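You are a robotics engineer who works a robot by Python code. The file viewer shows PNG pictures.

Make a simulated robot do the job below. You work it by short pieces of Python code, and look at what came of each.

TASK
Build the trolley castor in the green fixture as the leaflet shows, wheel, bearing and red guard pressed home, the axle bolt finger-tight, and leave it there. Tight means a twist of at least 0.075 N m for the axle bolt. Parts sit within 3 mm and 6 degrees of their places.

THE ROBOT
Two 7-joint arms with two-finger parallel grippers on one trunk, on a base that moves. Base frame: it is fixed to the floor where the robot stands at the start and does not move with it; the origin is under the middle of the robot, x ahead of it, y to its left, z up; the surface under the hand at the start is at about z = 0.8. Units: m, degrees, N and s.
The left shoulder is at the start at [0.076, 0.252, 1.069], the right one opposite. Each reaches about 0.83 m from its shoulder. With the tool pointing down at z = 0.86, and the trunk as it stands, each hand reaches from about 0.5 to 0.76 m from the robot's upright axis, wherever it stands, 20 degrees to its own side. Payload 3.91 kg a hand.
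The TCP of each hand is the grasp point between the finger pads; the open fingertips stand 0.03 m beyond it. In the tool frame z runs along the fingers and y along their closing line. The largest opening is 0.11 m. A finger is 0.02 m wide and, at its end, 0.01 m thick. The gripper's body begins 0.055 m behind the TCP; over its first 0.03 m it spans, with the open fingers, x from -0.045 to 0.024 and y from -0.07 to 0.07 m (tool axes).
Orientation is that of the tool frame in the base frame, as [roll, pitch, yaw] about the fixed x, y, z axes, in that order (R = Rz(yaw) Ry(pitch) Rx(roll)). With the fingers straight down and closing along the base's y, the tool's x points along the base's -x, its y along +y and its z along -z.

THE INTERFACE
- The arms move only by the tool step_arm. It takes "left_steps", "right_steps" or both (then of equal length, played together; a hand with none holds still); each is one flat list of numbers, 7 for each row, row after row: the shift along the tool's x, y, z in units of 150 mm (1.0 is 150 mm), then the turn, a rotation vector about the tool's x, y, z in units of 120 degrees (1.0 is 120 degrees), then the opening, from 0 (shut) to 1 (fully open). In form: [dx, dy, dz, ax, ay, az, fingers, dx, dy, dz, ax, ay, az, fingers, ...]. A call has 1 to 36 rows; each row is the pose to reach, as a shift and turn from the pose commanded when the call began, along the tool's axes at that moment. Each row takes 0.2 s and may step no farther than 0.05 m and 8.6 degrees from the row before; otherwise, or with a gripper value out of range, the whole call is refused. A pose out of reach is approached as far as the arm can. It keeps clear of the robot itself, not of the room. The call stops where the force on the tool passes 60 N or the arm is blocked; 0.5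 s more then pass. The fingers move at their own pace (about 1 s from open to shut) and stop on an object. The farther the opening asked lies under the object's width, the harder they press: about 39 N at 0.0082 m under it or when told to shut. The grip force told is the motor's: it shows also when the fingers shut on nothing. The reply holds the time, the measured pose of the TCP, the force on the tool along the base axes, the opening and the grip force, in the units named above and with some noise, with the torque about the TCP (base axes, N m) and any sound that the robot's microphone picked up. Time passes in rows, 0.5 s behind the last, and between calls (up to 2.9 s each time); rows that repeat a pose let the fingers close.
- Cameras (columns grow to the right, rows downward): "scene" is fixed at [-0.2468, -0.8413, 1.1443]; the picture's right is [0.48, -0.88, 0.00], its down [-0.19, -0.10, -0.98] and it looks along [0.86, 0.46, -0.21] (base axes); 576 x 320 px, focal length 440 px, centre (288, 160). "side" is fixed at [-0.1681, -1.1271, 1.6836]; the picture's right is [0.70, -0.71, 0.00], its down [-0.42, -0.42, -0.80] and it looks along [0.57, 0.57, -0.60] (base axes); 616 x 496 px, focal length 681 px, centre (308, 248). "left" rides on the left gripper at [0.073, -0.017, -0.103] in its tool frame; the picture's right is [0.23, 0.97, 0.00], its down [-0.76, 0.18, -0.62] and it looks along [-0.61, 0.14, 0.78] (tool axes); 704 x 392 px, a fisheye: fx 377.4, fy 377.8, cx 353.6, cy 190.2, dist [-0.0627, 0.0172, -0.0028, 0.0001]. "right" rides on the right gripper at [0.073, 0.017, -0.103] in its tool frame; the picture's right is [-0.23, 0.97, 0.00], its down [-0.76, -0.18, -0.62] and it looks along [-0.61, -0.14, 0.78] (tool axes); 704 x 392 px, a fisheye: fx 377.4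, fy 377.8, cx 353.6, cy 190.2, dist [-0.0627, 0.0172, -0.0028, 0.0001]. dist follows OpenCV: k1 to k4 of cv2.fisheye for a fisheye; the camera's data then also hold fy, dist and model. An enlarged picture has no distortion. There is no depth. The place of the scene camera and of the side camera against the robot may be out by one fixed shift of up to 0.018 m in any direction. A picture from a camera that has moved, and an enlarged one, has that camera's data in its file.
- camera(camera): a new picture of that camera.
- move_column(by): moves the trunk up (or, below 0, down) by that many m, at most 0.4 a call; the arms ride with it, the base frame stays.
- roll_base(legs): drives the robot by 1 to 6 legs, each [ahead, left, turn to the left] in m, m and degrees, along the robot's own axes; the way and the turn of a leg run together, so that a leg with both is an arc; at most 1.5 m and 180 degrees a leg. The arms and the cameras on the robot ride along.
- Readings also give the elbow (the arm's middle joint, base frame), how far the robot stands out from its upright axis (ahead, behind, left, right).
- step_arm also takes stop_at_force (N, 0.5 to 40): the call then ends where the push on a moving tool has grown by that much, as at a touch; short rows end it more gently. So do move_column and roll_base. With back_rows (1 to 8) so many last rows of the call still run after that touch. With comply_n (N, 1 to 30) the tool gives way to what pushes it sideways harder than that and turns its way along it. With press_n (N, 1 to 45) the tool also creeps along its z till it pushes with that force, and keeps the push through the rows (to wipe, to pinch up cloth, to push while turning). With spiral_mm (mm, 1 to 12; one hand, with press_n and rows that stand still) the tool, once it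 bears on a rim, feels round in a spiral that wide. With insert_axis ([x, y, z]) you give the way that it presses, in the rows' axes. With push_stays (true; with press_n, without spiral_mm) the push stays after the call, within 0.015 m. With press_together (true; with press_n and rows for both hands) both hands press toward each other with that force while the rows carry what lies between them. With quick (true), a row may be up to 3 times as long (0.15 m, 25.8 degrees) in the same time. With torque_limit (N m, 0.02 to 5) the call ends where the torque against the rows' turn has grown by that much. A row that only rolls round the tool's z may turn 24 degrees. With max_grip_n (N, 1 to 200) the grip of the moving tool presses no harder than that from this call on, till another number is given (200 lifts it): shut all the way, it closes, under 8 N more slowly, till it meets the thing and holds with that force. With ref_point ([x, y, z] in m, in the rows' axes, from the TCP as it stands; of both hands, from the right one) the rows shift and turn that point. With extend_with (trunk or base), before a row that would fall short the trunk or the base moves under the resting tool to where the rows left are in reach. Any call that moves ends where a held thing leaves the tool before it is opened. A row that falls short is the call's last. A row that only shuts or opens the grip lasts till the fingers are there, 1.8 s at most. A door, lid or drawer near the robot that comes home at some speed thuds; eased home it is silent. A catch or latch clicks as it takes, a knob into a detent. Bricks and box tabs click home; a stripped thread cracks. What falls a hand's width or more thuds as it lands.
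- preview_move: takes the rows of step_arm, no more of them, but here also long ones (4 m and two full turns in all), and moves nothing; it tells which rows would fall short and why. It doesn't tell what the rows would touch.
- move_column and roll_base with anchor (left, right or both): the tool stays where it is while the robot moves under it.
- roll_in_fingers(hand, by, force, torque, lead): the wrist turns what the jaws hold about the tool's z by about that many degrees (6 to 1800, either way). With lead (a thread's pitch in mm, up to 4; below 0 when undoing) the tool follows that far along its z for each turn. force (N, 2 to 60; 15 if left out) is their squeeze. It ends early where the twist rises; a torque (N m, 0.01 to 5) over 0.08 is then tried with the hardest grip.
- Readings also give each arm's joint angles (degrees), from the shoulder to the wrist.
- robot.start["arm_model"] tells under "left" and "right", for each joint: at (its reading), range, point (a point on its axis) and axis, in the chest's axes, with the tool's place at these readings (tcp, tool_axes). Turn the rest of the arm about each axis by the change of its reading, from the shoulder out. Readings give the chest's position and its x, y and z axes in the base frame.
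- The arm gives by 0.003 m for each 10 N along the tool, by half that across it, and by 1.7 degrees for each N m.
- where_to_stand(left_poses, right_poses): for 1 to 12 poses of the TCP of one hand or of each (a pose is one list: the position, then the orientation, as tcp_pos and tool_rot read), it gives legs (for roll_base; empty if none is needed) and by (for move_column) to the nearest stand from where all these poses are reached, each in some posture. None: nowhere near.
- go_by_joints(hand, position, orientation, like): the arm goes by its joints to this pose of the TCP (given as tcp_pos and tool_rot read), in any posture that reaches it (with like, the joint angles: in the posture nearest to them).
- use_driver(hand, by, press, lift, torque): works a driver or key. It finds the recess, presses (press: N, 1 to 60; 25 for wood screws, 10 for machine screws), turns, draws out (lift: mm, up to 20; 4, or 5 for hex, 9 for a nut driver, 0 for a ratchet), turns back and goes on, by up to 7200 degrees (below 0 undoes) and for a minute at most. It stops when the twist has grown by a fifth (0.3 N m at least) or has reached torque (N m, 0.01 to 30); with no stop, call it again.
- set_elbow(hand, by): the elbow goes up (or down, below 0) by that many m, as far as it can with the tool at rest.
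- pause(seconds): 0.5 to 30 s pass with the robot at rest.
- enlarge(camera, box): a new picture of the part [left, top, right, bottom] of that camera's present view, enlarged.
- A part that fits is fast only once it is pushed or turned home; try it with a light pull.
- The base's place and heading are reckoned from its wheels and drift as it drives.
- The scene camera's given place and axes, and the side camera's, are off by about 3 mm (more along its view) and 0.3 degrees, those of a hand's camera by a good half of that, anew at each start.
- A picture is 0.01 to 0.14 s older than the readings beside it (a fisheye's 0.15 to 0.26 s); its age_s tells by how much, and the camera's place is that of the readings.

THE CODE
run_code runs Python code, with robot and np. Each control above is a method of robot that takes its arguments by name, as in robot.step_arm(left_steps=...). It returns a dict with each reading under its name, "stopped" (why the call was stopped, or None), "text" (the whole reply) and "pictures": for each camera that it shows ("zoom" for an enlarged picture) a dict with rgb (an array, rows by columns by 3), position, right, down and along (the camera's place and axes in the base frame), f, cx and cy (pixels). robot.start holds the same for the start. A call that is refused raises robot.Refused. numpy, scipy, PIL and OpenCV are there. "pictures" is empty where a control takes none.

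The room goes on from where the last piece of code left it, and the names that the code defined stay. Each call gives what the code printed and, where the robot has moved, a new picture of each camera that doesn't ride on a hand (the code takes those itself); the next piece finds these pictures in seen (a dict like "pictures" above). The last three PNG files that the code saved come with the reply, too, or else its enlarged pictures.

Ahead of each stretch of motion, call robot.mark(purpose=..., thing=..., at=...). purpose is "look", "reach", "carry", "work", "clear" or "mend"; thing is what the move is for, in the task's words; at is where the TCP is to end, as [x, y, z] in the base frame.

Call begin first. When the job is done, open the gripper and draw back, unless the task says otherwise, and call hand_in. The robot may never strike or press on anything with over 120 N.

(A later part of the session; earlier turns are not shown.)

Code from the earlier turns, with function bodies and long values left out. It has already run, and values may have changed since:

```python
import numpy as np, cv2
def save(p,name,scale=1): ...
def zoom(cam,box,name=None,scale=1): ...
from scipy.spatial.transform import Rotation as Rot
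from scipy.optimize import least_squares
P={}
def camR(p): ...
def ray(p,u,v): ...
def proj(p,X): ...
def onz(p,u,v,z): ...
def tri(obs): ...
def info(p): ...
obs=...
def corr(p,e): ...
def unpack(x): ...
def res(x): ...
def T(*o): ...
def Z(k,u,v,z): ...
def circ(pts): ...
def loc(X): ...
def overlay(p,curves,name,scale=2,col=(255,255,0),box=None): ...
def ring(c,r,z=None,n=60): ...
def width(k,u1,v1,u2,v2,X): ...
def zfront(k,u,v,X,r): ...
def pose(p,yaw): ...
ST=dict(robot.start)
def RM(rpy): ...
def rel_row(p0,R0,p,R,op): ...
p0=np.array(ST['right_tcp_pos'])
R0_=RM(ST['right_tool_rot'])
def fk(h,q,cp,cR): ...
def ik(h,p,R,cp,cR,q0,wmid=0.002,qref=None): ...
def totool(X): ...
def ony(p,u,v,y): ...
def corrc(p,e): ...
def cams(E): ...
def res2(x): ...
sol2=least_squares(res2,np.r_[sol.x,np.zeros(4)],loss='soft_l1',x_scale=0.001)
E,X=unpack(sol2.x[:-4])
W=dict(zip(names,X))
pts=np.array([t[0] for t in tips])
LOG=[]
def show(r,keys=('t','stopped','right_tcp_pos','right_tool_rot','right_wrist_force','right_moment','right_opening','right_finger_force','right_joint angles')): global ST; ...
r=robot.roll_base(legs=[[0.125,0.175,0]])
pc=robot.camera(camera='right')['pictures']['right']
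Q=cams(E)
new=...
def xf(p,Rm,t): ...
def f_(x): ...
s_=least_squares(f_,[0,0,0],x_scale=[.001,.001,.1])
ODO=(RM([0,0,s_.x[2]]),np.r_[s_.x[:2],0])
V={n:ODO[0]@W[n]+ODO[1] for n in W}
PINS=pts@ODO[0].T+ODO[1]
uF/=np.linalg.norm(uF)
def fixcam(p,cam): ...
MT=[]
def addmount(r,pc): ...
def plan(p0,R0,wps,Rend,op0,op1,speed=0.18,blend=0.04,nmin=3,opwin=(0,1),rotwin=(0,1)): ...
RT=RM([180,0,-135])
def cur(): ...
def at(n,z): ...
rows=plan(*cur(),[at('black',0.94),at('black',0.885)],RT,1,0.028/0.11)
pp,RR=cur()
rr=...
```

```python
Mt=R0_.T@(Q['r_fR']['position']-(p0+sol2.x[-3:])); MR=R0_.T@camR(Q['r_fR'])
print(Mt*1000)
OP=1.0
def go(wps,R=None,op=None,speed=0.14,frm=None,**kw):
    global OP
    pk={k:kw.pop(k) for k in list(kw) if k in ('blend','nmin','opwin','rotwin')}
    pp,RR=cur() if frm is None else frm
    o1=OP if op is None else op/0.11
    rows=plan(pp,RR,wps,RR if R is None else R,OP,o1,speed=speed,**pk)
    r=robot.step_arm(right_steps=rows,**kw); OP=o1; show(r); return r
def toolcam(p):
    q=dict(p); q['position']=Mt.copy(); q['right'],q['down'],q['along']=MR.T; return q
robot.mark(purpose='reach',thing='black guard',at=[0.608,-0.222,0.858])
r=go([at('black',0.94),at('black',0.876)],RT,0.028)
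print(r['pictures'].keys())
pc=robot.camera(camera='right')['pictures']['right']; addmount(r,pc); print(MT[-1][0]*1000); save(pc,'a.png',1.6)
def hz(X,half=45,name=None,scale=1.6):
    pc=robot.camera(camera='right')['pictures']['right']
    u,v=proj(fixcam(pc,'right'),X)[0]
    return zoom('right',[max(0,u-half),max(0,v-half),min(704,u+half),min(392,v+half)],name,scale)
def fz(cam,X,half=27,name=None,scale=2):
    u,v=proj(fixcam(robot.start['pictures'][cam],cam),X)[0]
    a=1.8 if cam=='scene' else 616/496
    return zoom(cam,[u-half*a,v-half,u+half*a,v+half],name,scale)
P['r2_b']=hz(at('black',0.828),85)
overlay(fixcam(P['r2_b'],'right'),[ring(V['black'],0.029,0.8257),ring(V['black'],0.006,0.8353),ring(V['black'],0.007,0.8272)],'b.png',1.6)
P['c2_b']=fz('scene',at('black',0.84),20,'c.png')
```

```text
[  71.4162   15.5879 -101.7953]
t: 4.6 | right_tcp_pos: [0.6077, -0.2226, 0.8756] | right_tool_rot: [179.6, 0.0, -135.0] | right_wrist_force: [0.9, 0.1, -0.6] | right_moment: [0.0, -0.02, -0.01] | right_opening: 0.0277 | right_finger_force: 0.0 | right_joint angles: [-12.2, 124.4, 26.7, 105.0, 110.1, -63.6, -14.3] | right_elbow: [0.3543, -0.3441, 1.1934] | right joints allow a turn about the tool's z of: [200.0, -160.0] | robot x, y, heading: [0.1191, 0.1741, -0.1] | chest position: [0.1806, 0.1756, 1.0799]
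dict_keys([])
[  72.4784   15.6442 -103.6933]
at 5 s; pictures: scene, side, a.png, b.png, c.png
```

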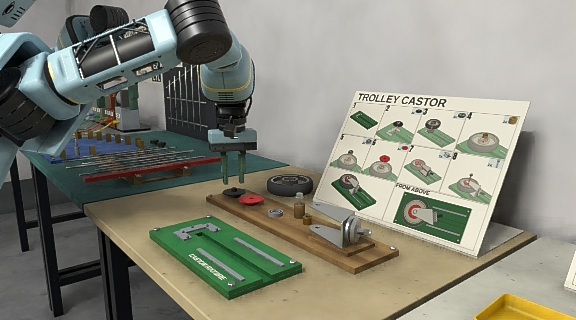

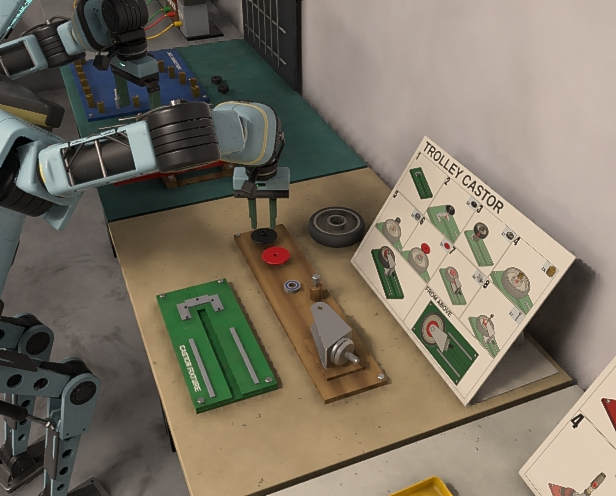

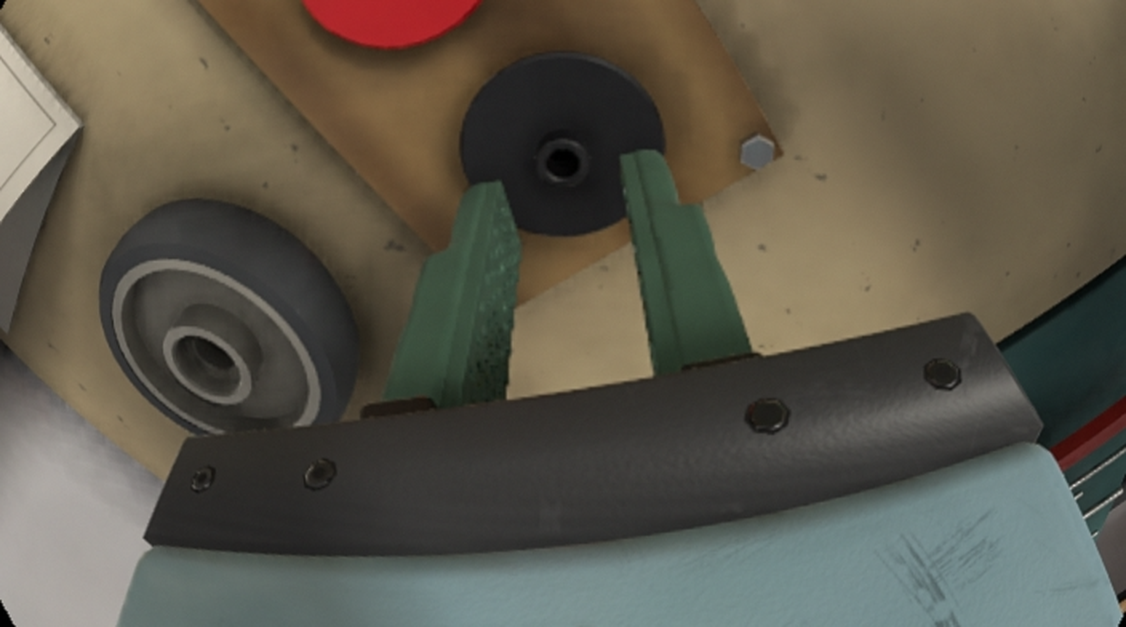

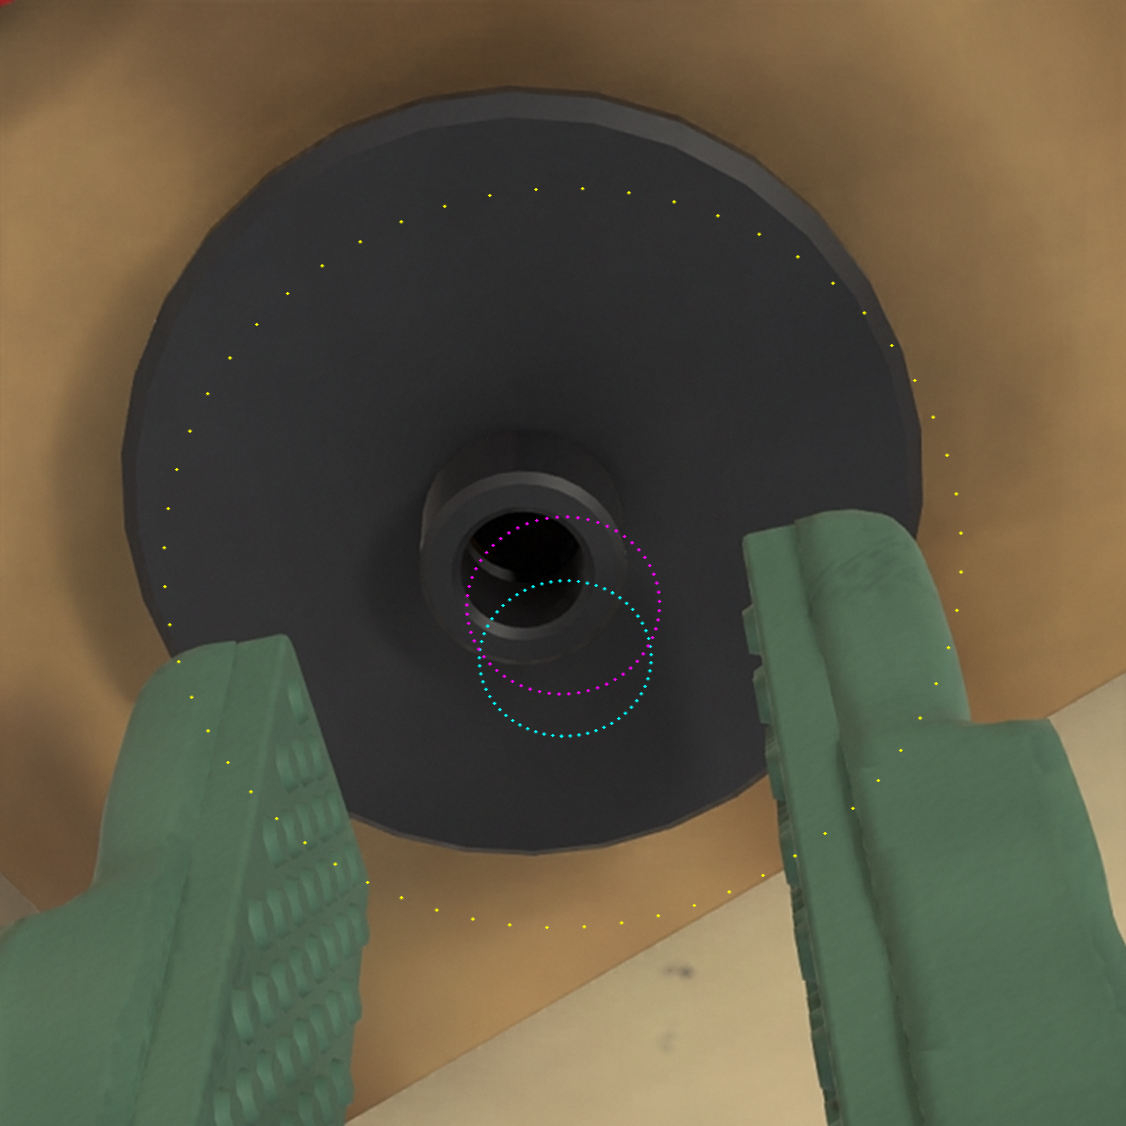

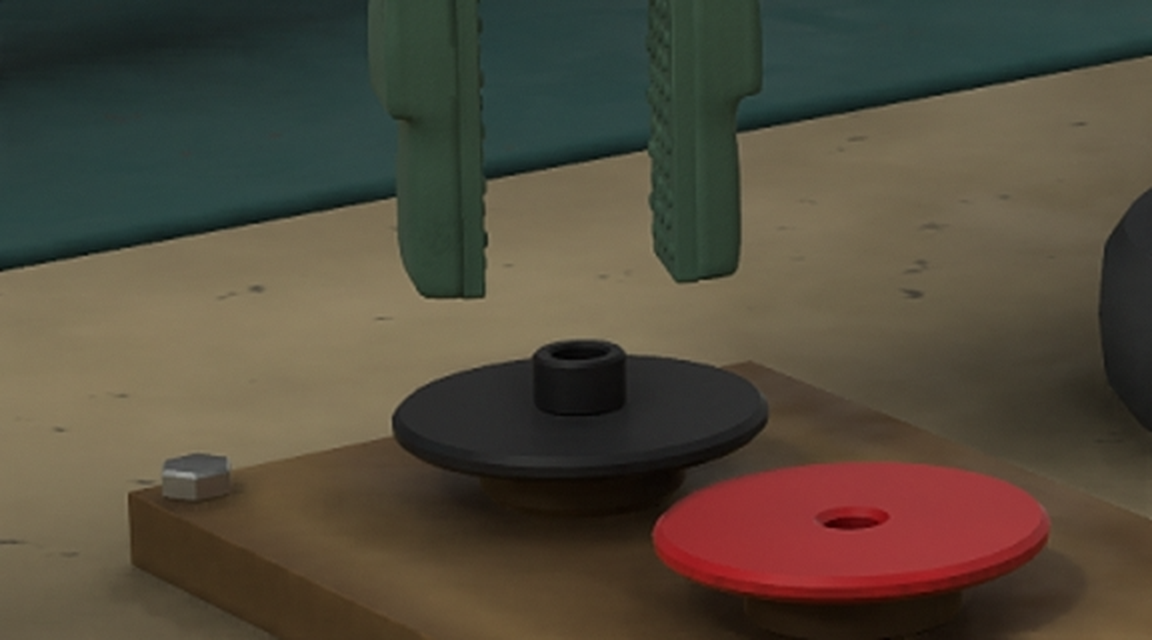

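```python
from scipy.ndimage import map_coordinates, gaussian_filter
def edges(p,curve,rad=8,pol=0,chan=None):
    im=p['rgb'].astype(float); im=gaussian_filter(im,(1,1,0))
    uv=proj(p,curve); tg=np.roll(uv,-1,0)-np.roll(uv,1,0); nn=np.stack([tg[:,1],-tg[:,0]],1); nn/=np.linalg.norm(nn,axis=1)[:,None]
    nn*=np.sign(((uv-uv.mean(0))*nn).sum(1))[:,None]
    ts=np.arange(-rad,rad+.01,0.25); out=[]; st=[]
    for c,n in zip(uv,nn):
        xy=c+ts[:,None]*n
        pr=np.stack([map_coordinates(im[:,:,k],[xy[:,1]-.5,xy[:,0]-.5],order=1,mode='nearest') for k in range(3)],1)
        g=np.gradient(gaussian_filter(pr,(2,0)),axis=0)*4
        g=np.linalg.norm(g,axis=1) if pol==0 else pol*(g@(np.ones(3)/3 if chan is None else np.array(chan)))
        i=np.argmax(g); out.append(xy[i]); st.append(g[i] if 0<i<len(ts)-1 else 0)
    return np.array(out),np.array(st)
def fitcirc(p,uv,c0,r,n=(0,0,1),fixz=None):
    n=np.array(n,float); D=np.array([ray(p,*a)[1] for a in uv]); o=p['position']
    def f(x):
        c,rr=(x,r) if fixz is None else (np.r_[x[:2],fixz],x[2])
        X=o+D*(((c-o)@n)/(D@n))[:,None]; return (np.linalg.norm(X-c,axis=1)-rr)*1000
    s=least_squares(f,c0 if fixz is None else np.r_[c0[:2],r],loss='cauchy',f_scale=0.15,x_scale=0.001)
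    return s.x,s.fun
tc=toolcam(P['r2_b'])
uv=np.array([(510,87),(122,460),(922,440),(530,855),(215,230),(810,205),(400,836),(690,818),(142,600)])/1.6
c,e=fitcirc(tc,uv,np.array([0,0,0.05]),0.029,n=cur()[1].T@[0,0,1]); print(c*1000,e)
print('finger corners pred',proj(tc,np.array([[.01,.0149,.03],[.01,-.0149,.03],[-.01,-.0149,.03]]))*1.6)
print('boss',onz(tc,524/1.6,573/1.6,c[2]-0.0098)*1000)
P['s2_b']=fz('side',at('black',0.84),26,'a.png')
P['r2_b2']=hz(at('black',0.828),85,'b.png')
print(info(P['r2_b']),info(P['r2_b2']))
```

```text
[ 4.3772 -0.6125 52.6139] [ 0.2301 -0.0891 -0.0423  0.0962 -0.1468  0.0376  0.0017 -0.0978  0.1172]
finger corners pred [[743.4775 531.6044]
 [284.8787 629.8655]
 [368.8772 885.1896]]
boss [ 4.4386 -0.4794 42.8139]
{'position': array([ 0.5459, -0.2633,  0.9794]), 'right': array([-0.529 ,  0.8486,  0.0063]), 'down': array([0.6665, 0.4109, 0.6221]), 'along': array([ 0.5253,  0.3333, -0.7829]), 'f': 1408.1, 'cx': 332.7, 'cy': 689.1, 'age_s': 0.247} {'position': array([ 0.5459, -0.2633,  0.9794]), 'right': array([-0.529 ,  0.8486,  0.0063]), 'down': array([0.6665, 0.4109, 0.6221]), 'along': array([ 0.5253,  0.3333, -0.7829]), 'f': 1408.1, 'cx': 332.7, 'cy': 689.1, 'age_s': 0.247}
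at 5 s; pictures: a.png, b.png
```

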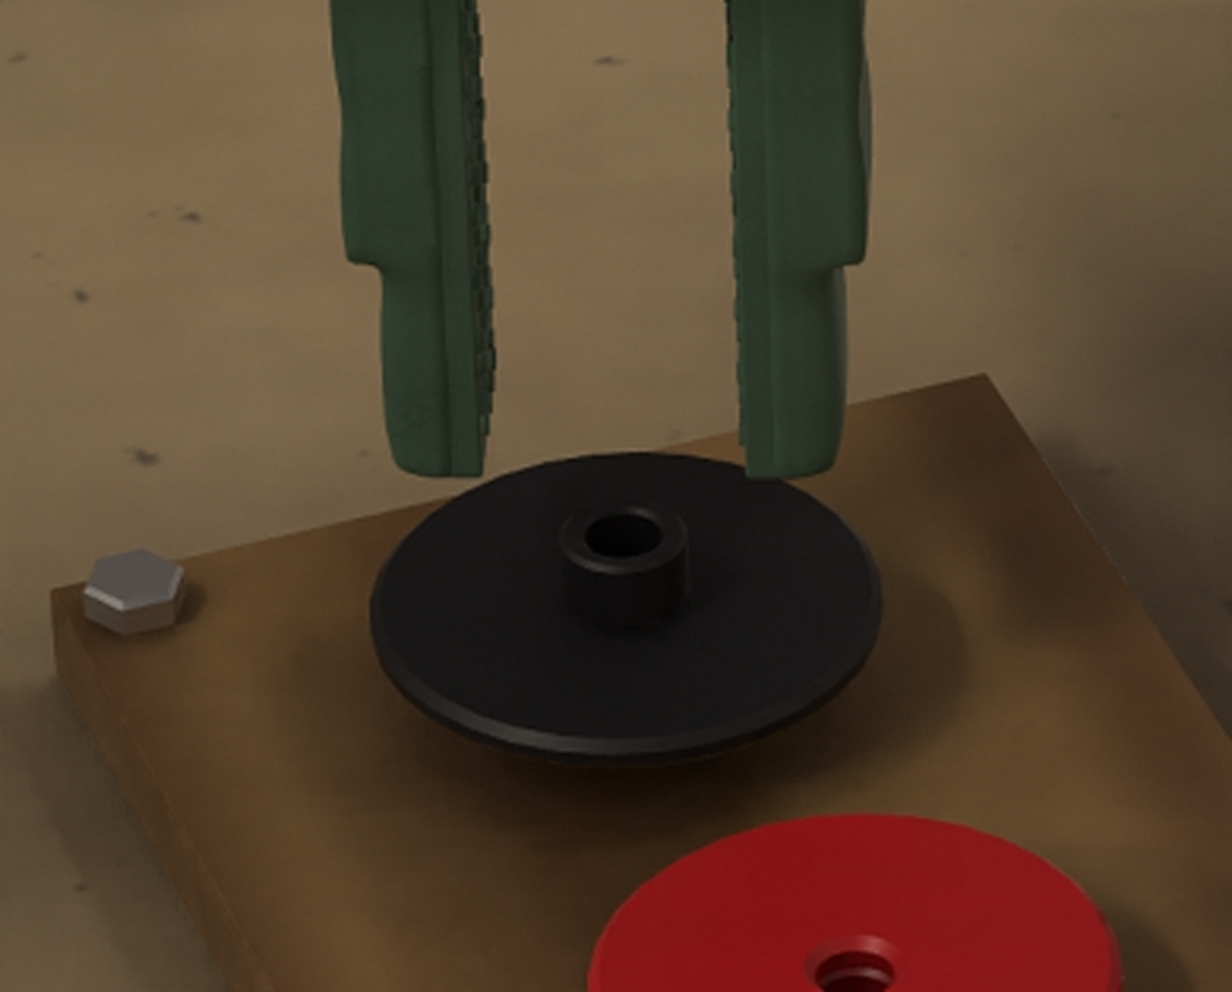

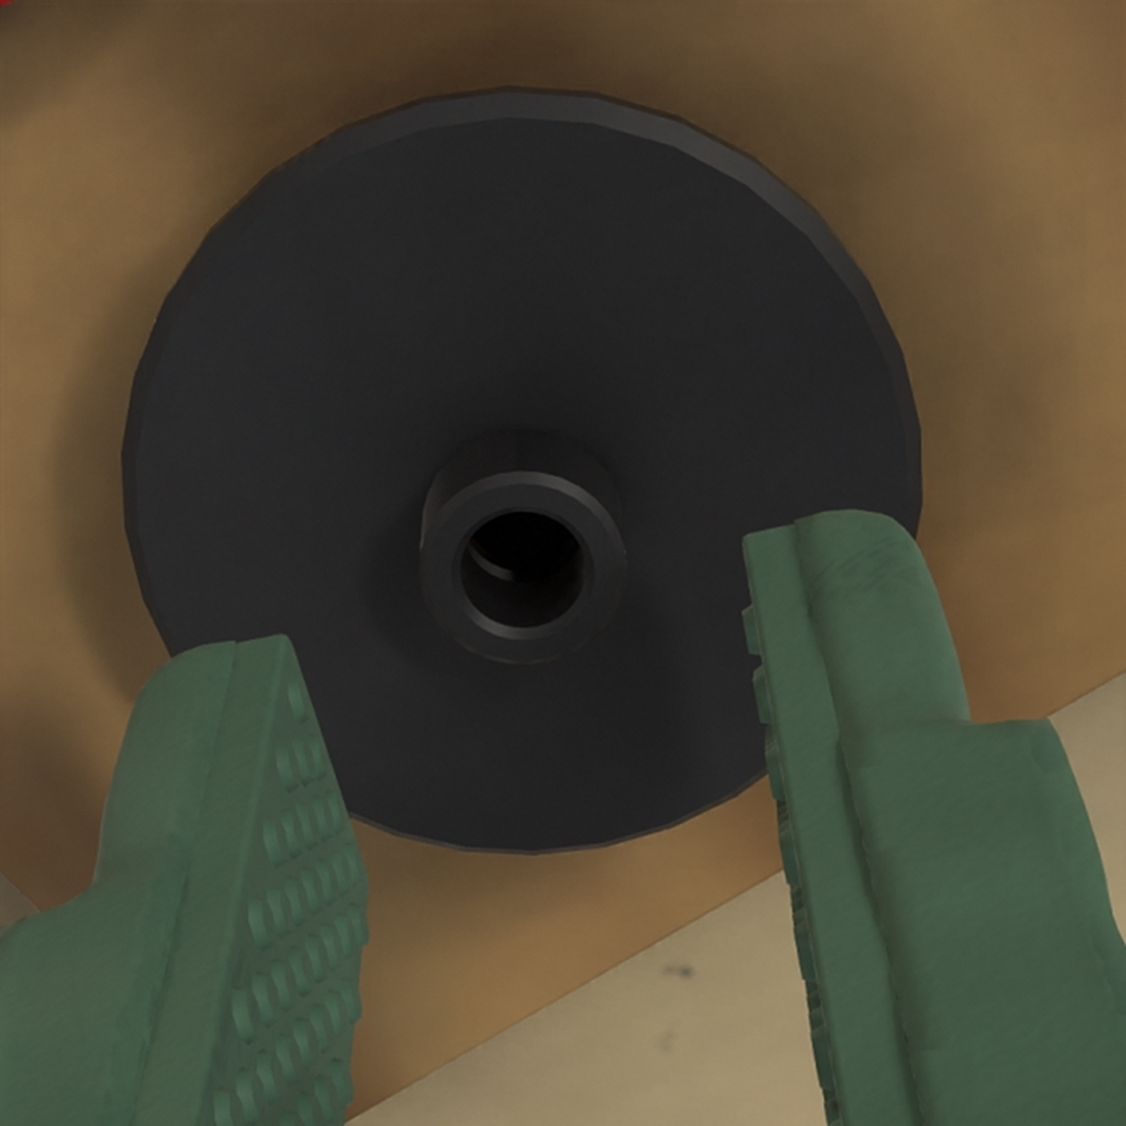

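```python
sc_=fixcam(P['c2_b'],'scene'); sd_=fixcam(P['s2_b'],'side')
A=tri([(sc_,485/2,298/2),(sd_,483/2,476/2)]); B=tri([(sc_,675/2,282/2),(sd_,747/2,477/2)]); Bo=tri([(sc_,579/2,353/2),(sd_,623/2,535/2)])
print(A,B,Bo)
pp,RR=cur(); tcp=(A[0]+B[0])/2-RR@[0.01,0,0.03]; print('tcp seen',tcp,'read',pp,'boss in tool',RR.T@(Bo[0]-tcp)*1000)
r=robot.pause(seconds=0.5); show(r)
P['r2_b3']=hz(at('black',0.828),85); addmount(r,P['r2_b3']); print(MT[-1][0]*1000, P['r2_b3']['position'])
def autocirc(tc,c,r,mask=None,pol=0,chan=None,rads=(12,4),n=None,fixz=False,minst=3):
    n=cur()[1].T@[0,0,1] if n is None else np.array(n,float)
    e1=np.cross([0,1,0],n); e1/=np.linalg.norm(e1); e1*=np.sign(e1[0]); e2=np.cross(n,e1); e2*=np.sign(e2[1]); a=np.linspace(0,2*np.pi,120,endpoint=False)
    c=np.array(c,float)
    for rad in rads:
        cv=c+r*(np.cos(a)[:,None]*e1+np.sin(a)[:,None]*e2)
        uv,st=edges(tc,cv,rad,pol,chan); ok=(st>minst)&(uv.min(1)>2)&(uv[:,0]<tc['rgb'].shape[1]-2)&(uv[:,1]<tc['rgb'].shape[0]-2)
        if mask is not None: ok&=mask(((np.degrees(a)+180)%360)-180)
        x,e=fitcirc(tc,uv[ok],c,r,n,fixz=c[2] if fixz else None)
        if fixz: c[:2]=x[:2]; r=x[2]
        else: c=x
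    cv=c+r*(np.cos(a)[:,None]*e1+np.sin(a)[:,None]*e2)
    print('circle',(c*1000).round(2),'r',round(r*1000,2),'n',ok.sum(),'inl',(abs(e)<0.25).sum(),'med',np.median(abs(e)).round(3))
    return c,r,cv
for k in ('r2_b','r2_b3'):
    c2,_,cv=autocirc(toolcam(P[k]),c,0.029,pol=1,rads=(30,8,4))
overlay(toolcam(P['r2_b3']),[cv],'a.png',1.6)
```

```text
(array([ 0.5949, -0.2145,  0.8464]), [np.float64(7.115298913208934e-05), np.float64(7.115298913199296e-05)]) (array([ 0.6153, -0.2356,  0.8465]), [np.float64(0.00019146609212172683), np.float64(0.00019146609212173513)]) (array([ 0.6086, -0.2219,  0.8351]), [np.float64(0.00011670883655440091), np.float64(0.00011670883655445812)])
tcp seen [ 0.6123 -0.2181  0.8764] read [ 0.6077 -0.2226  0.8756] boss in tool [ 5.3354 -0.3216 41.353 ]
t: 5.1 | right_tcp_pos: [0.6074, -0.2225, 0.8758] | right_tool_rot: [179.6, 0.0, -135.1] | right_wrist_force: [0.0, 0.3, 0.1] | right_mean force: [-0.07, -0.13, 0.31] | right_moment: [0.03, 0.02, 0.02] | right_opening: 0.0277 | right_finger_force: 0.0 | right_joint angles: [-12.1, 124.4, 26.6, 105.1, 110.0, -63.6, -14.2] | right_elbow: [0.3543, -0.3441, 1.1934] | robot x, y, heading: [0.1191, 0.1741, -0.1] | chest position: [0.1807, 0.1757, 1.0799]
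[  72.5044   15.517  -103.5942] [ 0.5456 -0.2632  0.9795]
circle [ 4.5  -0.53 52.44] r 29.0 n 93 inl 84 med 0.102
circle [ 4.24 -0.66 51.04] r 29.0 n 92 inl 79 med 0.095
at 5 s; pictures: scene, side, a.png
```

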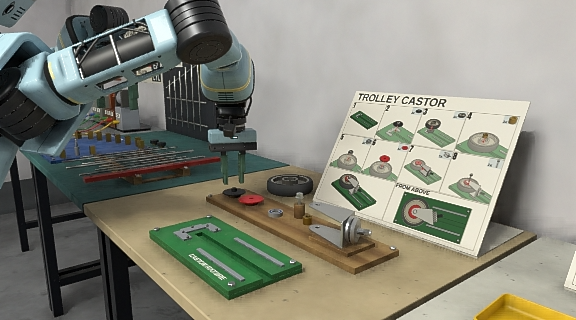

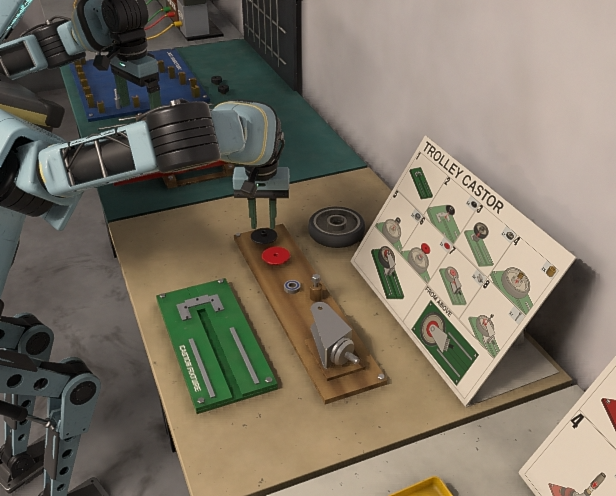

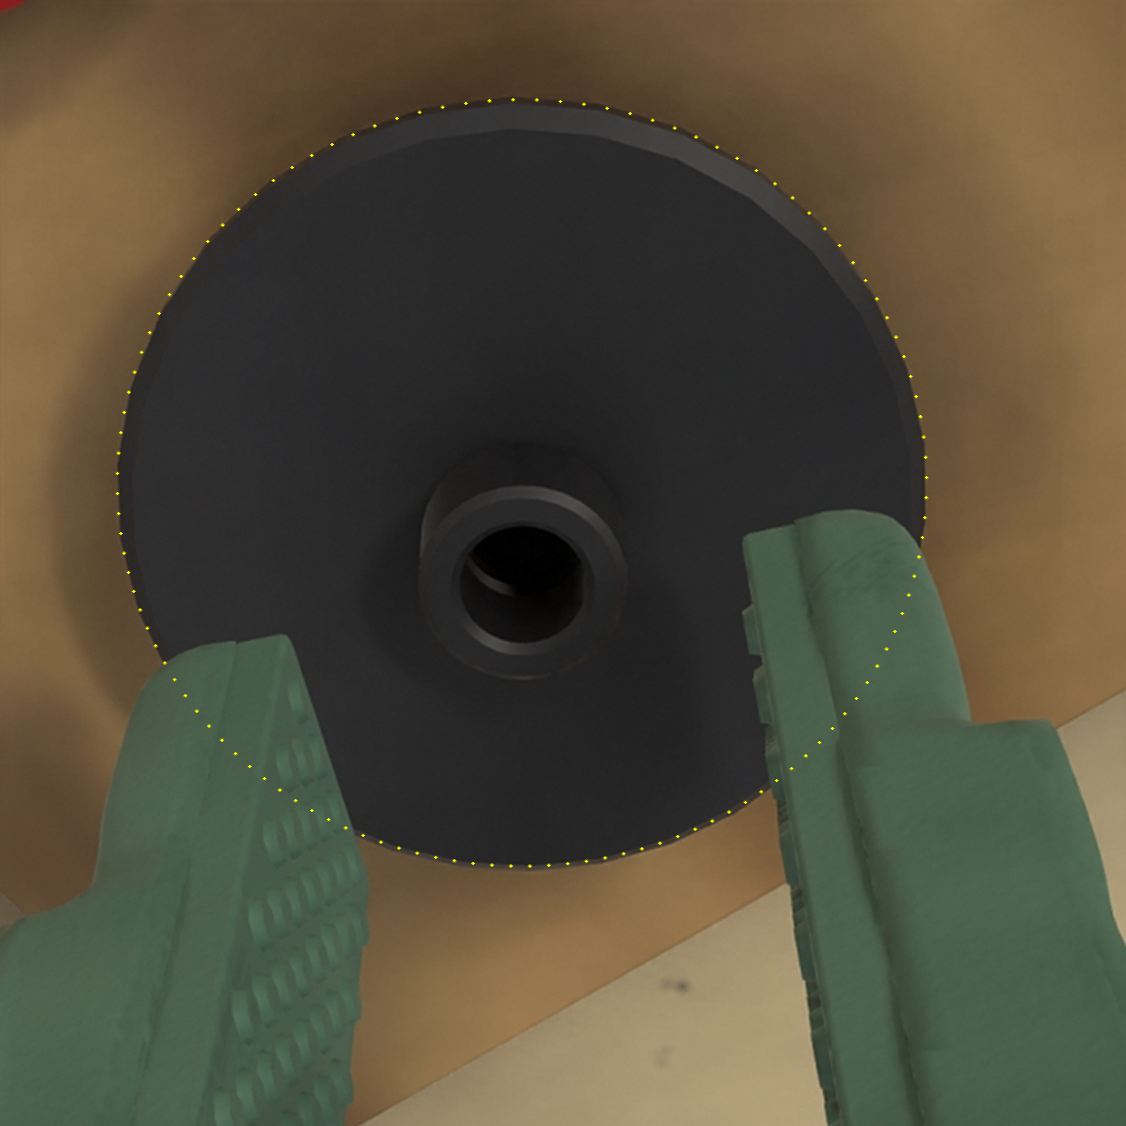

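```python
def tp(d): pp,RR=cur(); return pp+RR@(np.array(d,float)/1000)
def grip(op,**kw):
    global OP
    OP=op/0.11
    r=robot.step_arm(right_steps=[0,0,0,0,0,0,OP],**kw); show(r); return r
def settle(): r=robot.pause(seconds=0.5); show(r); return r
g=tp([4.6,-0.6,18.2])
go([g+[0,0,0.008],g],RT,speed=0.03)
grip(0,max_grip_n=25)
P['c3']=fz('scene',at('black',0.84),20,'a.png')
P['r3']=zoom('right',[255,40,455,240])
c2,_,cv=autocirc(toolcam(P['r3']),[0,0,0.033],0.029,pol=1,rads=(20,8,4),mask=lambda a:(abs(a)<85)|(abs(a)>170))
overlay(toolcam(P['r3']),[cv],'b.png',1.6)
```

```text
t: 6.3 | right_tcp_pos: [0.605, -0.2265, 0.8569] | right_tool_rot: [-179.8, 0.1, -135.0] | right_wrist_force: [0.6, 0.6, 0.8] | right_moment: [0.0, 0.02, -0.01] | right_opening: 0.0277 | right_finger_force: 0.1 | right_joint angles: [-13.7, 123.8, 25.6, 105.8, 107.7, -60.9, -13.3] | right_elbow: [0.3527, -0.3444, 1.1872] | right joints allow a turn about the tool's z of: [200.0, -160.0] | robot x, y, heading: [0.1191, 0.1742, -0.1] | chest position: [0.1807, 0.1757, 1.0799]
t: 7.4 | right_tcp_pos: [0.6048, -0.2266, 0.857] | right_tool_rot: [-179.8, 0.3, -135.1] | right_wrist_force: [0.1, -0.1, -0.2] | right_mean force: [0.19, -0.02, -0.09] | right_moment: [0.0, -0.01, 0.01] | right_opening: 0.0135 | right_finger_force: 24.0 | right_joint angles: [-13.6, 123.7, 25.6, 105.9, 107.6, -60.8, -13.3] | right_elbow: [0.3579, -0.3474, 1.1887] | right joints allow a turn about the tool's z of: [200.0, -160.0] | robot x, y, heading: [0.1191, 0.1741, -0.1] | chest position: [0.1807, 0.1757, 1.0799]
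circle [ 0.03  0.21 31.97] r 29.0 n 61 inl 57 med 0.099
at 7 s; pictures: scene, side, a.png, b.png
```

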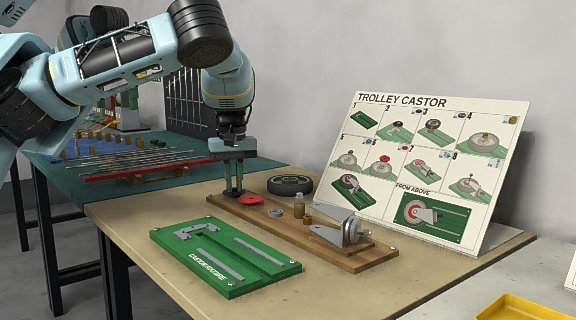

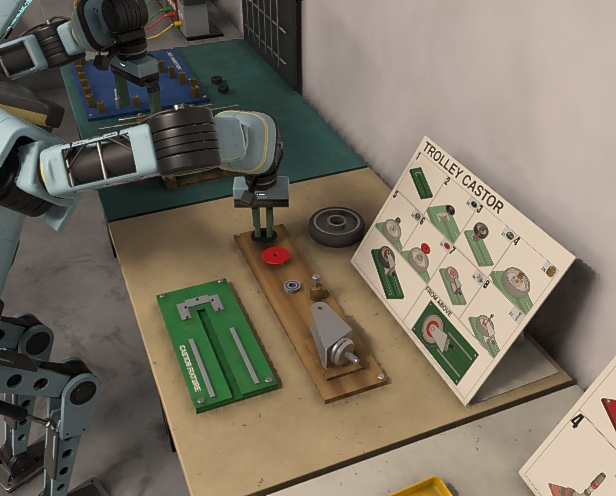

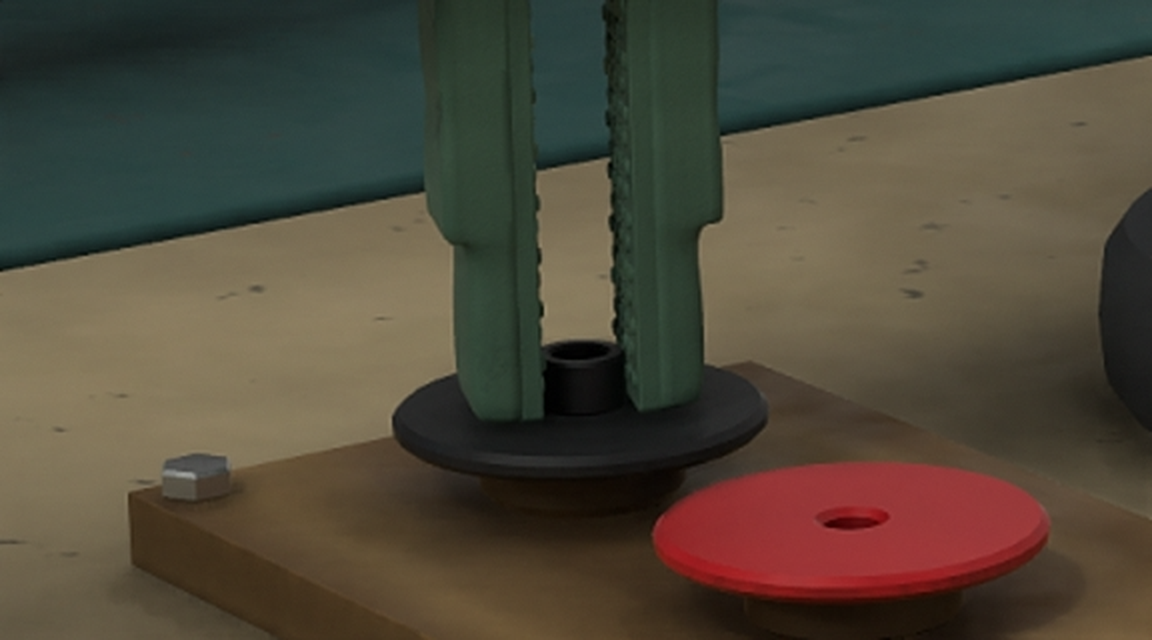

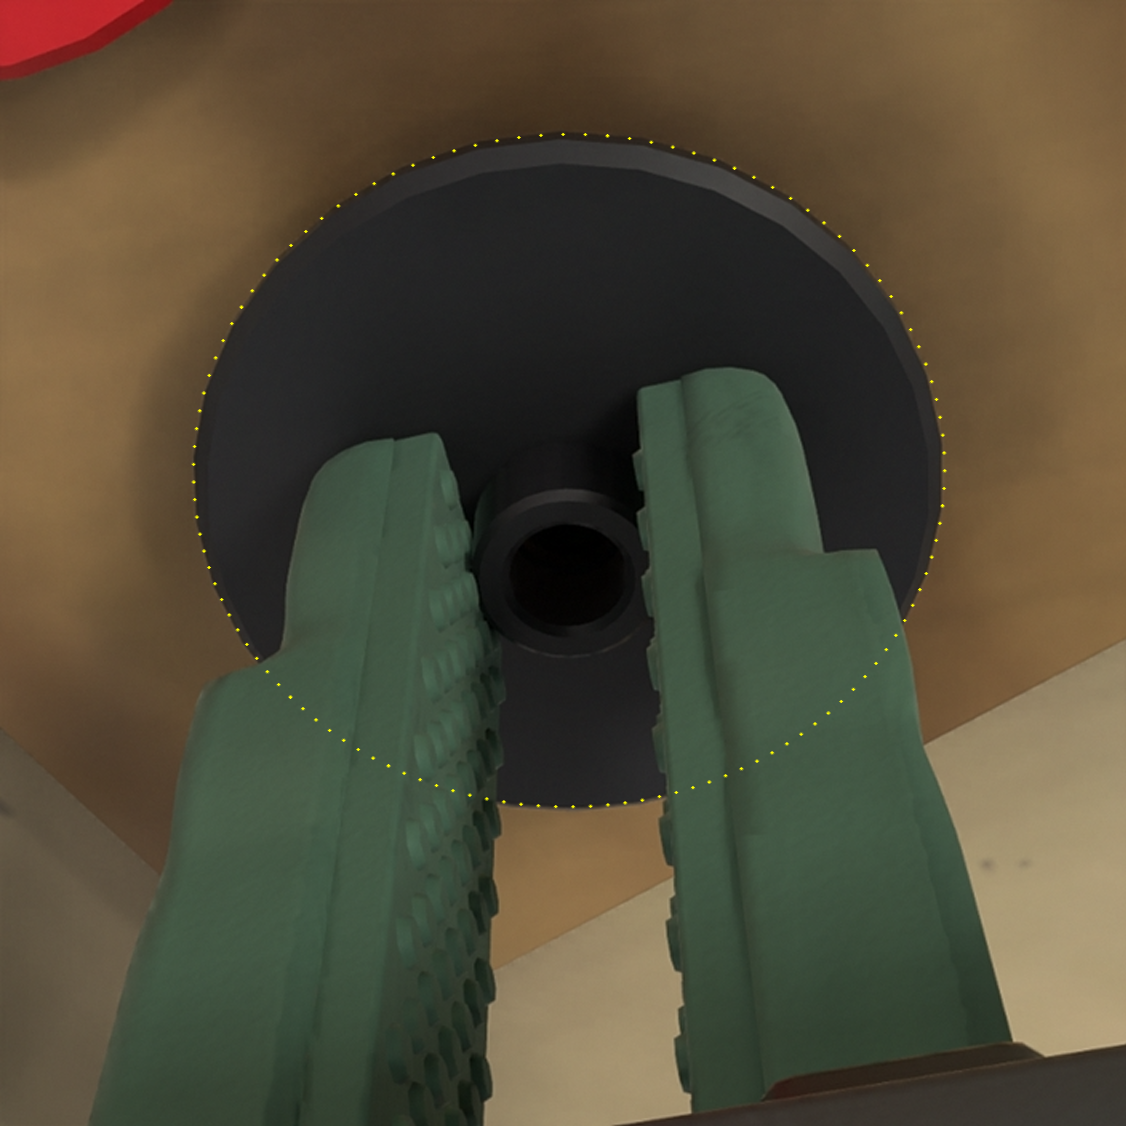

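```python
OFF=np.array([-0.003,-0.004,0])
robot.mark(purpose='carry',thing='black guard',at=[0.367,-0.3145,0.853])
pp,RR=cur()
go([at(pp,0.905),at('C',0.905)+OFF,at('C',0.868)+OFF],RT,speed=0.12,blend=0.03)
settle()
P['c4']=fz('scene',at('C',0.83),27,'a.png')
P['s4']=fz('side',at('C',0.83),30,'b.png')
P['r4']=zoom('right',[215,0,495,230],'c.png',1.6)
```

```text
t: 11.0 | right_tcp_pos: [0.3673, -0.3153, 0.8681] | right_tool_rot: [-179.9, -0.2, -134.6] | right_wrist_force: [-0.1, -0.2, 0.4] | right_moment: [-0.01, 0.0, -0.03] | right_opening: 0.0135 | right_finger_force: 24.7 | right_joint angles: [-25.6, 58.1, 67.6, 136.6, 82.5, -106.1, -28.5] | right_elbow: [0.0741, -0.377, 0.9797] | right joints allow a turn about the tool's z of: [200.0, -140.0] | robot x, y, heading: [0.1191, 0.1741, -0.1] | chest position: [0.1807, 0.1757, 1.0798]
t: 11.5 | right_tcp_pos: [0.3673, -0.3152, 0.868] | right_tool_rot: [-179.9, -0.2, -134.6] | right_wrist_force: [-0.2, 0.0, 0.5] | right_mean force: [-0.11, -0.04, 0.33] | right_moment: [0.03, 0.04, 0.05] | right_opening: 0.0135 | right_finger_force: 24.3 | right_joint angles: [-25.6, 58.1, 67.6, 136.6, 82.5, -106.2, -28.5] | right_elbow: [0.0747, -0.3737, 0.9785] | robot x, y, heading: [0.1191, 0.1741, -0.1] | chest position: [0.1807, 0.1757, 1.0798]
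at 12 s; pictures: scene, side, a.png, b.png, c.png
```

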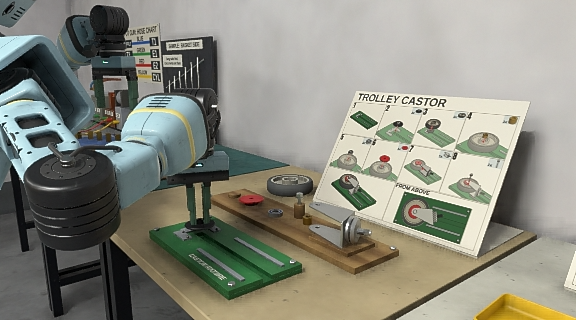

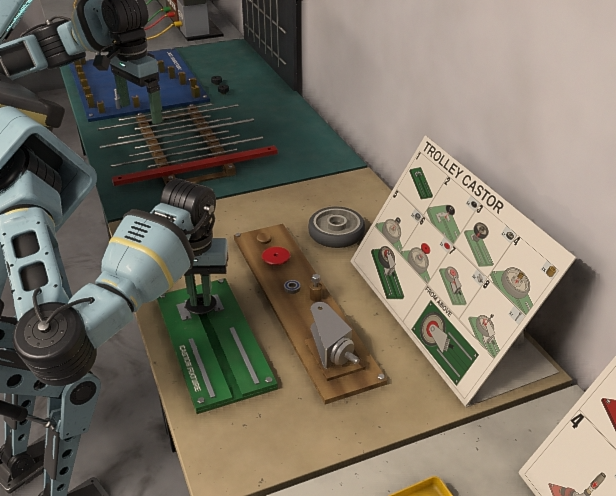

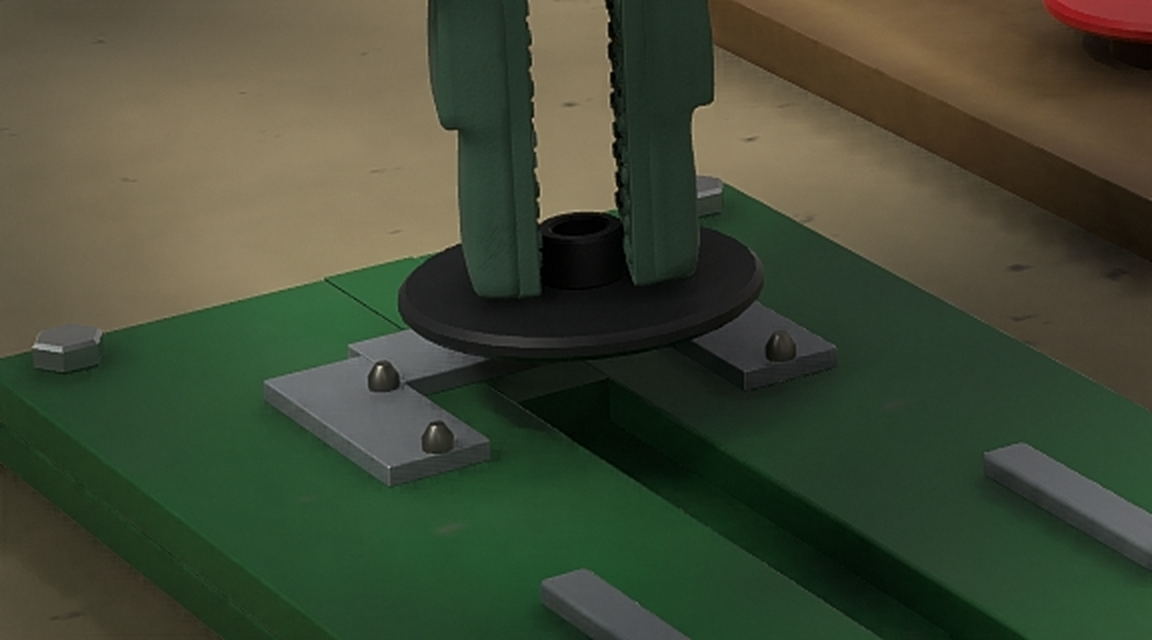

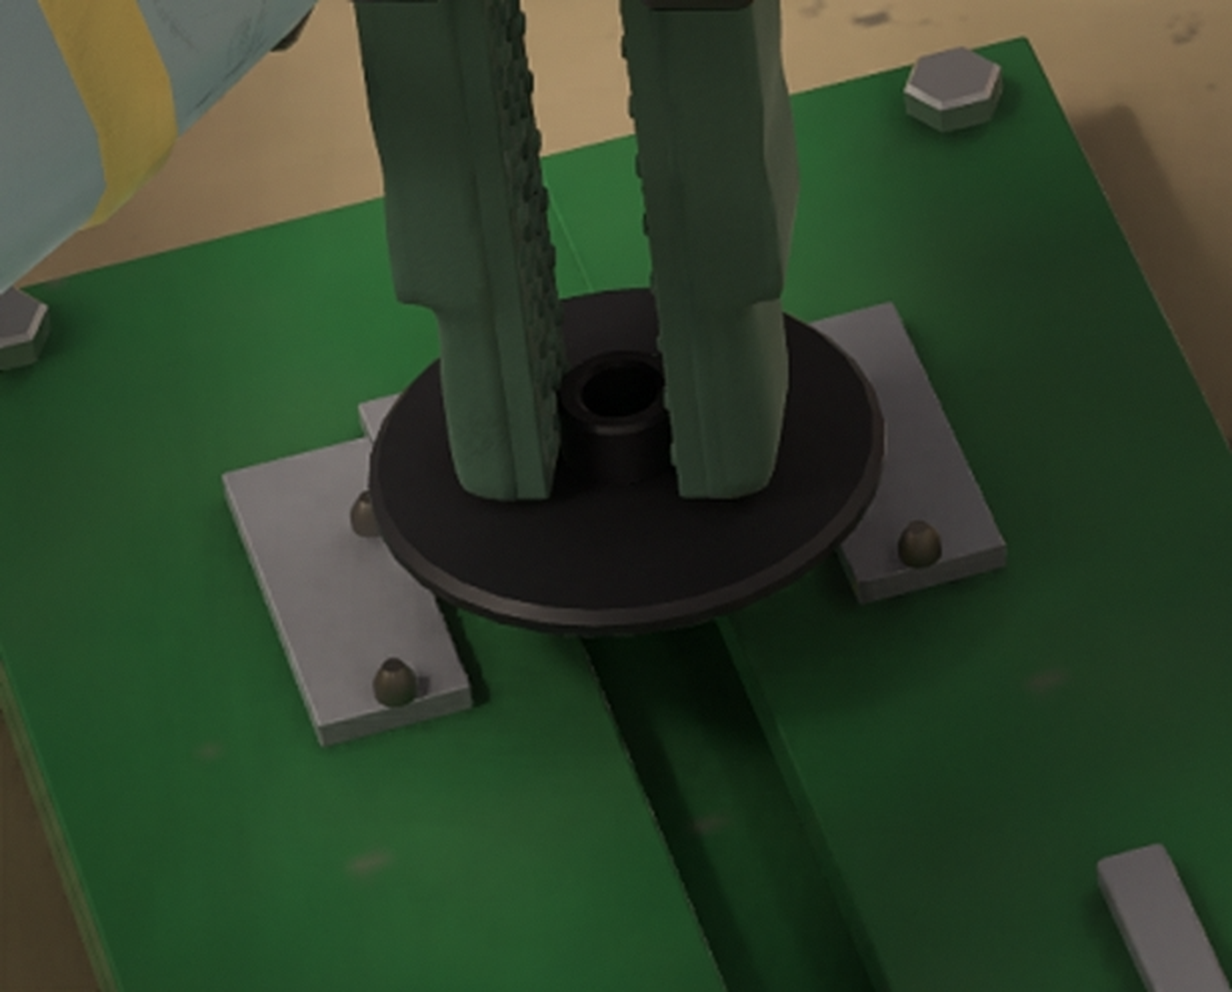

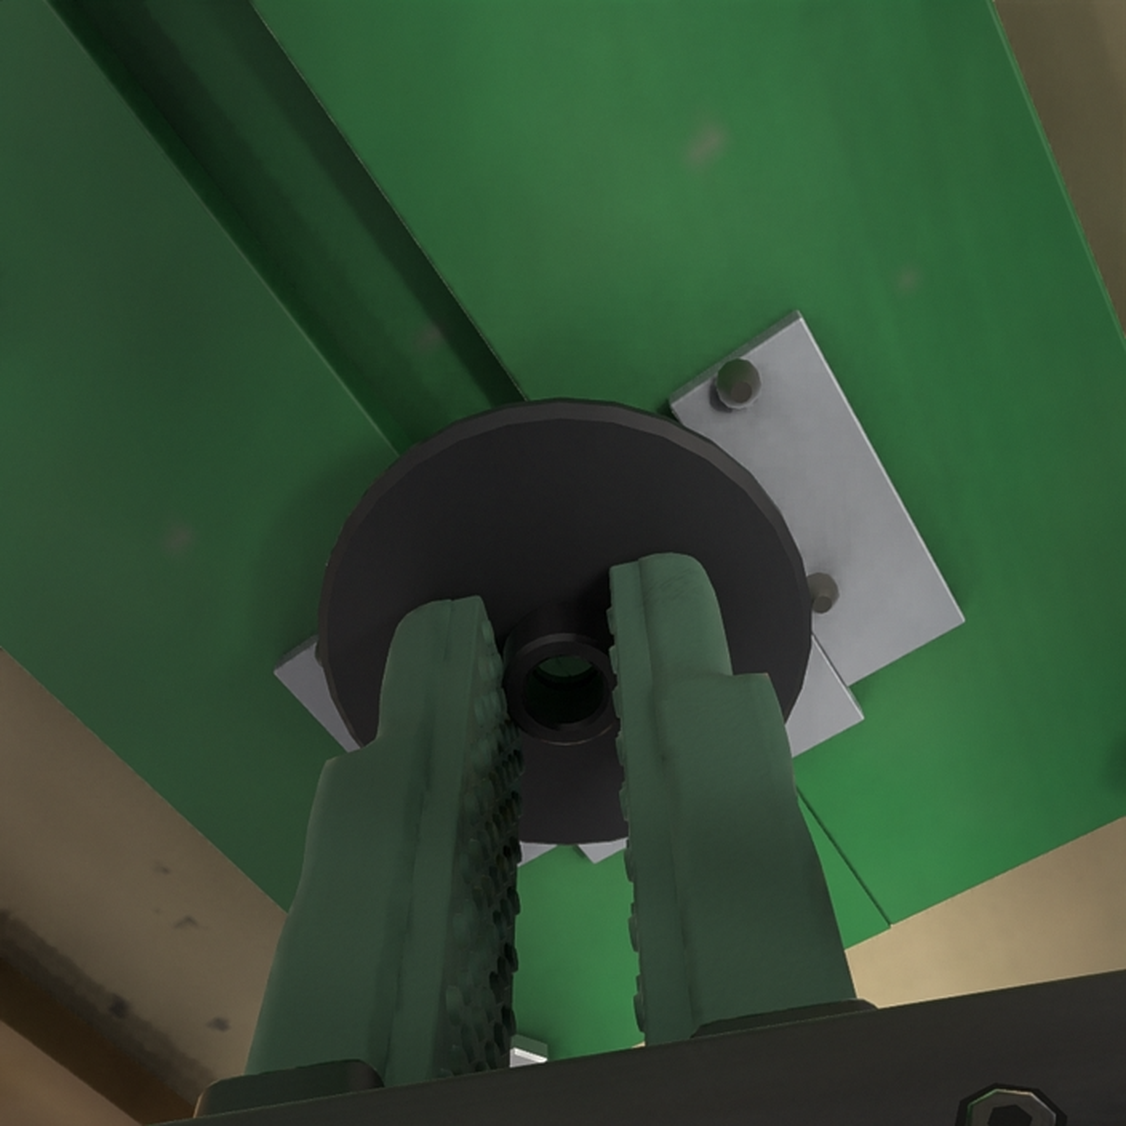

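```python
def pnp(p,lst,sc=1.6,rw=0.3):
    tc=toolcam(p); pp,RR=cur()
    def f(x):
        Rt=Rot.from_rotvec(x[3:]).as_matrix()@RR; t=pp+x[:3]
        return np.r_[np.concatenate([proj(tc,Rt.T@((V[n] if isinstance(n,str) else n)-t))[0]-np.array([u,v])/sc for n,u,v in lst]),x[3:]/np.radians(rw)]
    s=least_squares(f,np.zeros(6),x_scale=0.001,loss='soft_l1')
    print('pnp tcp',pp+s.x[:3],'d',(s.x[:3]*1000).round(2),'rot',np.degrees(s.x[3:]).round(2),'res',s.fun[:-3].round(1))
    return pp+s.x[:3],Rot.from_rotvec(s.x[3:]).as_matrix()@RR
t_,R_=pnp(P['r4'],[('LpNL',800,318),('LpFL',965,619),('MpFL',864,717),('LpNR',671,406),('RpNR',275,672),('MpFR',594,863),(PINS[0],741,394),(PINS[1],823,603)])
print('C in tool',R_.T@(V['C']-t_)*1000, 'base',(V['C']-t_)*1000)
c2,_,cv=autocirc(toolcam(P['r4']),[0,0,0.032],0.029,pol=1,chan=[0,1,0],rads=(8,4),mask=lambda a:(abs(a)<85)|(abs(a)>170))
print('disc', t_+R_@c2, V['C'])
print(tri([(fixcam(P['c4'],'scene'),581/2,227/2),(fixcam(P['s4'],'side'),621/2,389/2)]))
```

```text
pnp tcp [ 0.3702 -0.311   0.8696] d [2.92 4.21 1.55] rot [ 0.06 -0.08 -0.08] res [ 0.  -1.1 -0.6  0.8 -0.4  0.1  0.2  1.   0.2  0.1  0.3 -0.   0.1 -1.3 -0.   0.1]
C in tool [-0.2763  0.547  49.9488] base [ -0.1823   0.447  -49.9502]
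circle [-0.23  0.1  32.37] r 29.0 n 55 inl 52 med 0.102
disc [ 0.3703 -0.3108  0.8372] [ 0.37   -0.3105  0.8196]
(array([ 0.3712, -0.3103,  0.8462]), [np.float64(5.6206117982818865e-05), np.float64(5.620611798279715e-05)])
at 12 s; pictures: none, as the robot has not moved
```

```python
pp,RR=cur()
g=pp+[-0.0005,0.0001,-0.0165]
go([g+[0,0,0.01],g],RT,speed=0.014,stop_at_force=4)
P['c5']=fz('scene',at('C',0.83),22,'a.png')
P['r5']=zoom('right',[235,10,475,230],'c.png',1.6)
```

```text
t: 13.4 | right_tcp_pos: [0.3668, -0.3166, 0.854] | right_tool_rot: [-179.9, -0.2, -135.1] | right_wrist_force: [0.6, -0.4, -0.1] | right_moment: [-0.01, 0.03, 0.0] | right_opening: 0.0135 | right_finger_force: 24.5 | right_joint angles: [-30.6, 58.5, 67.6, 136.4, 81.2, -101.3, -28.1] | right_elbow: [0.0682, -0.3741, 0.99] | right joints allow a turn about the tool's z of: [200.0, -140.0] | robot x, y, heading: [0.1191, 0.1741, -0.1] | chest position: [0.1807, 0.1757, 1.0797] | stopped in row 6 (right hand): the force on the tool changed by as much as was asked; the commanded pose now lies on the row's line, as far along as the tool got
at 13 s; pictures: scene, side, a.png, c.png
```

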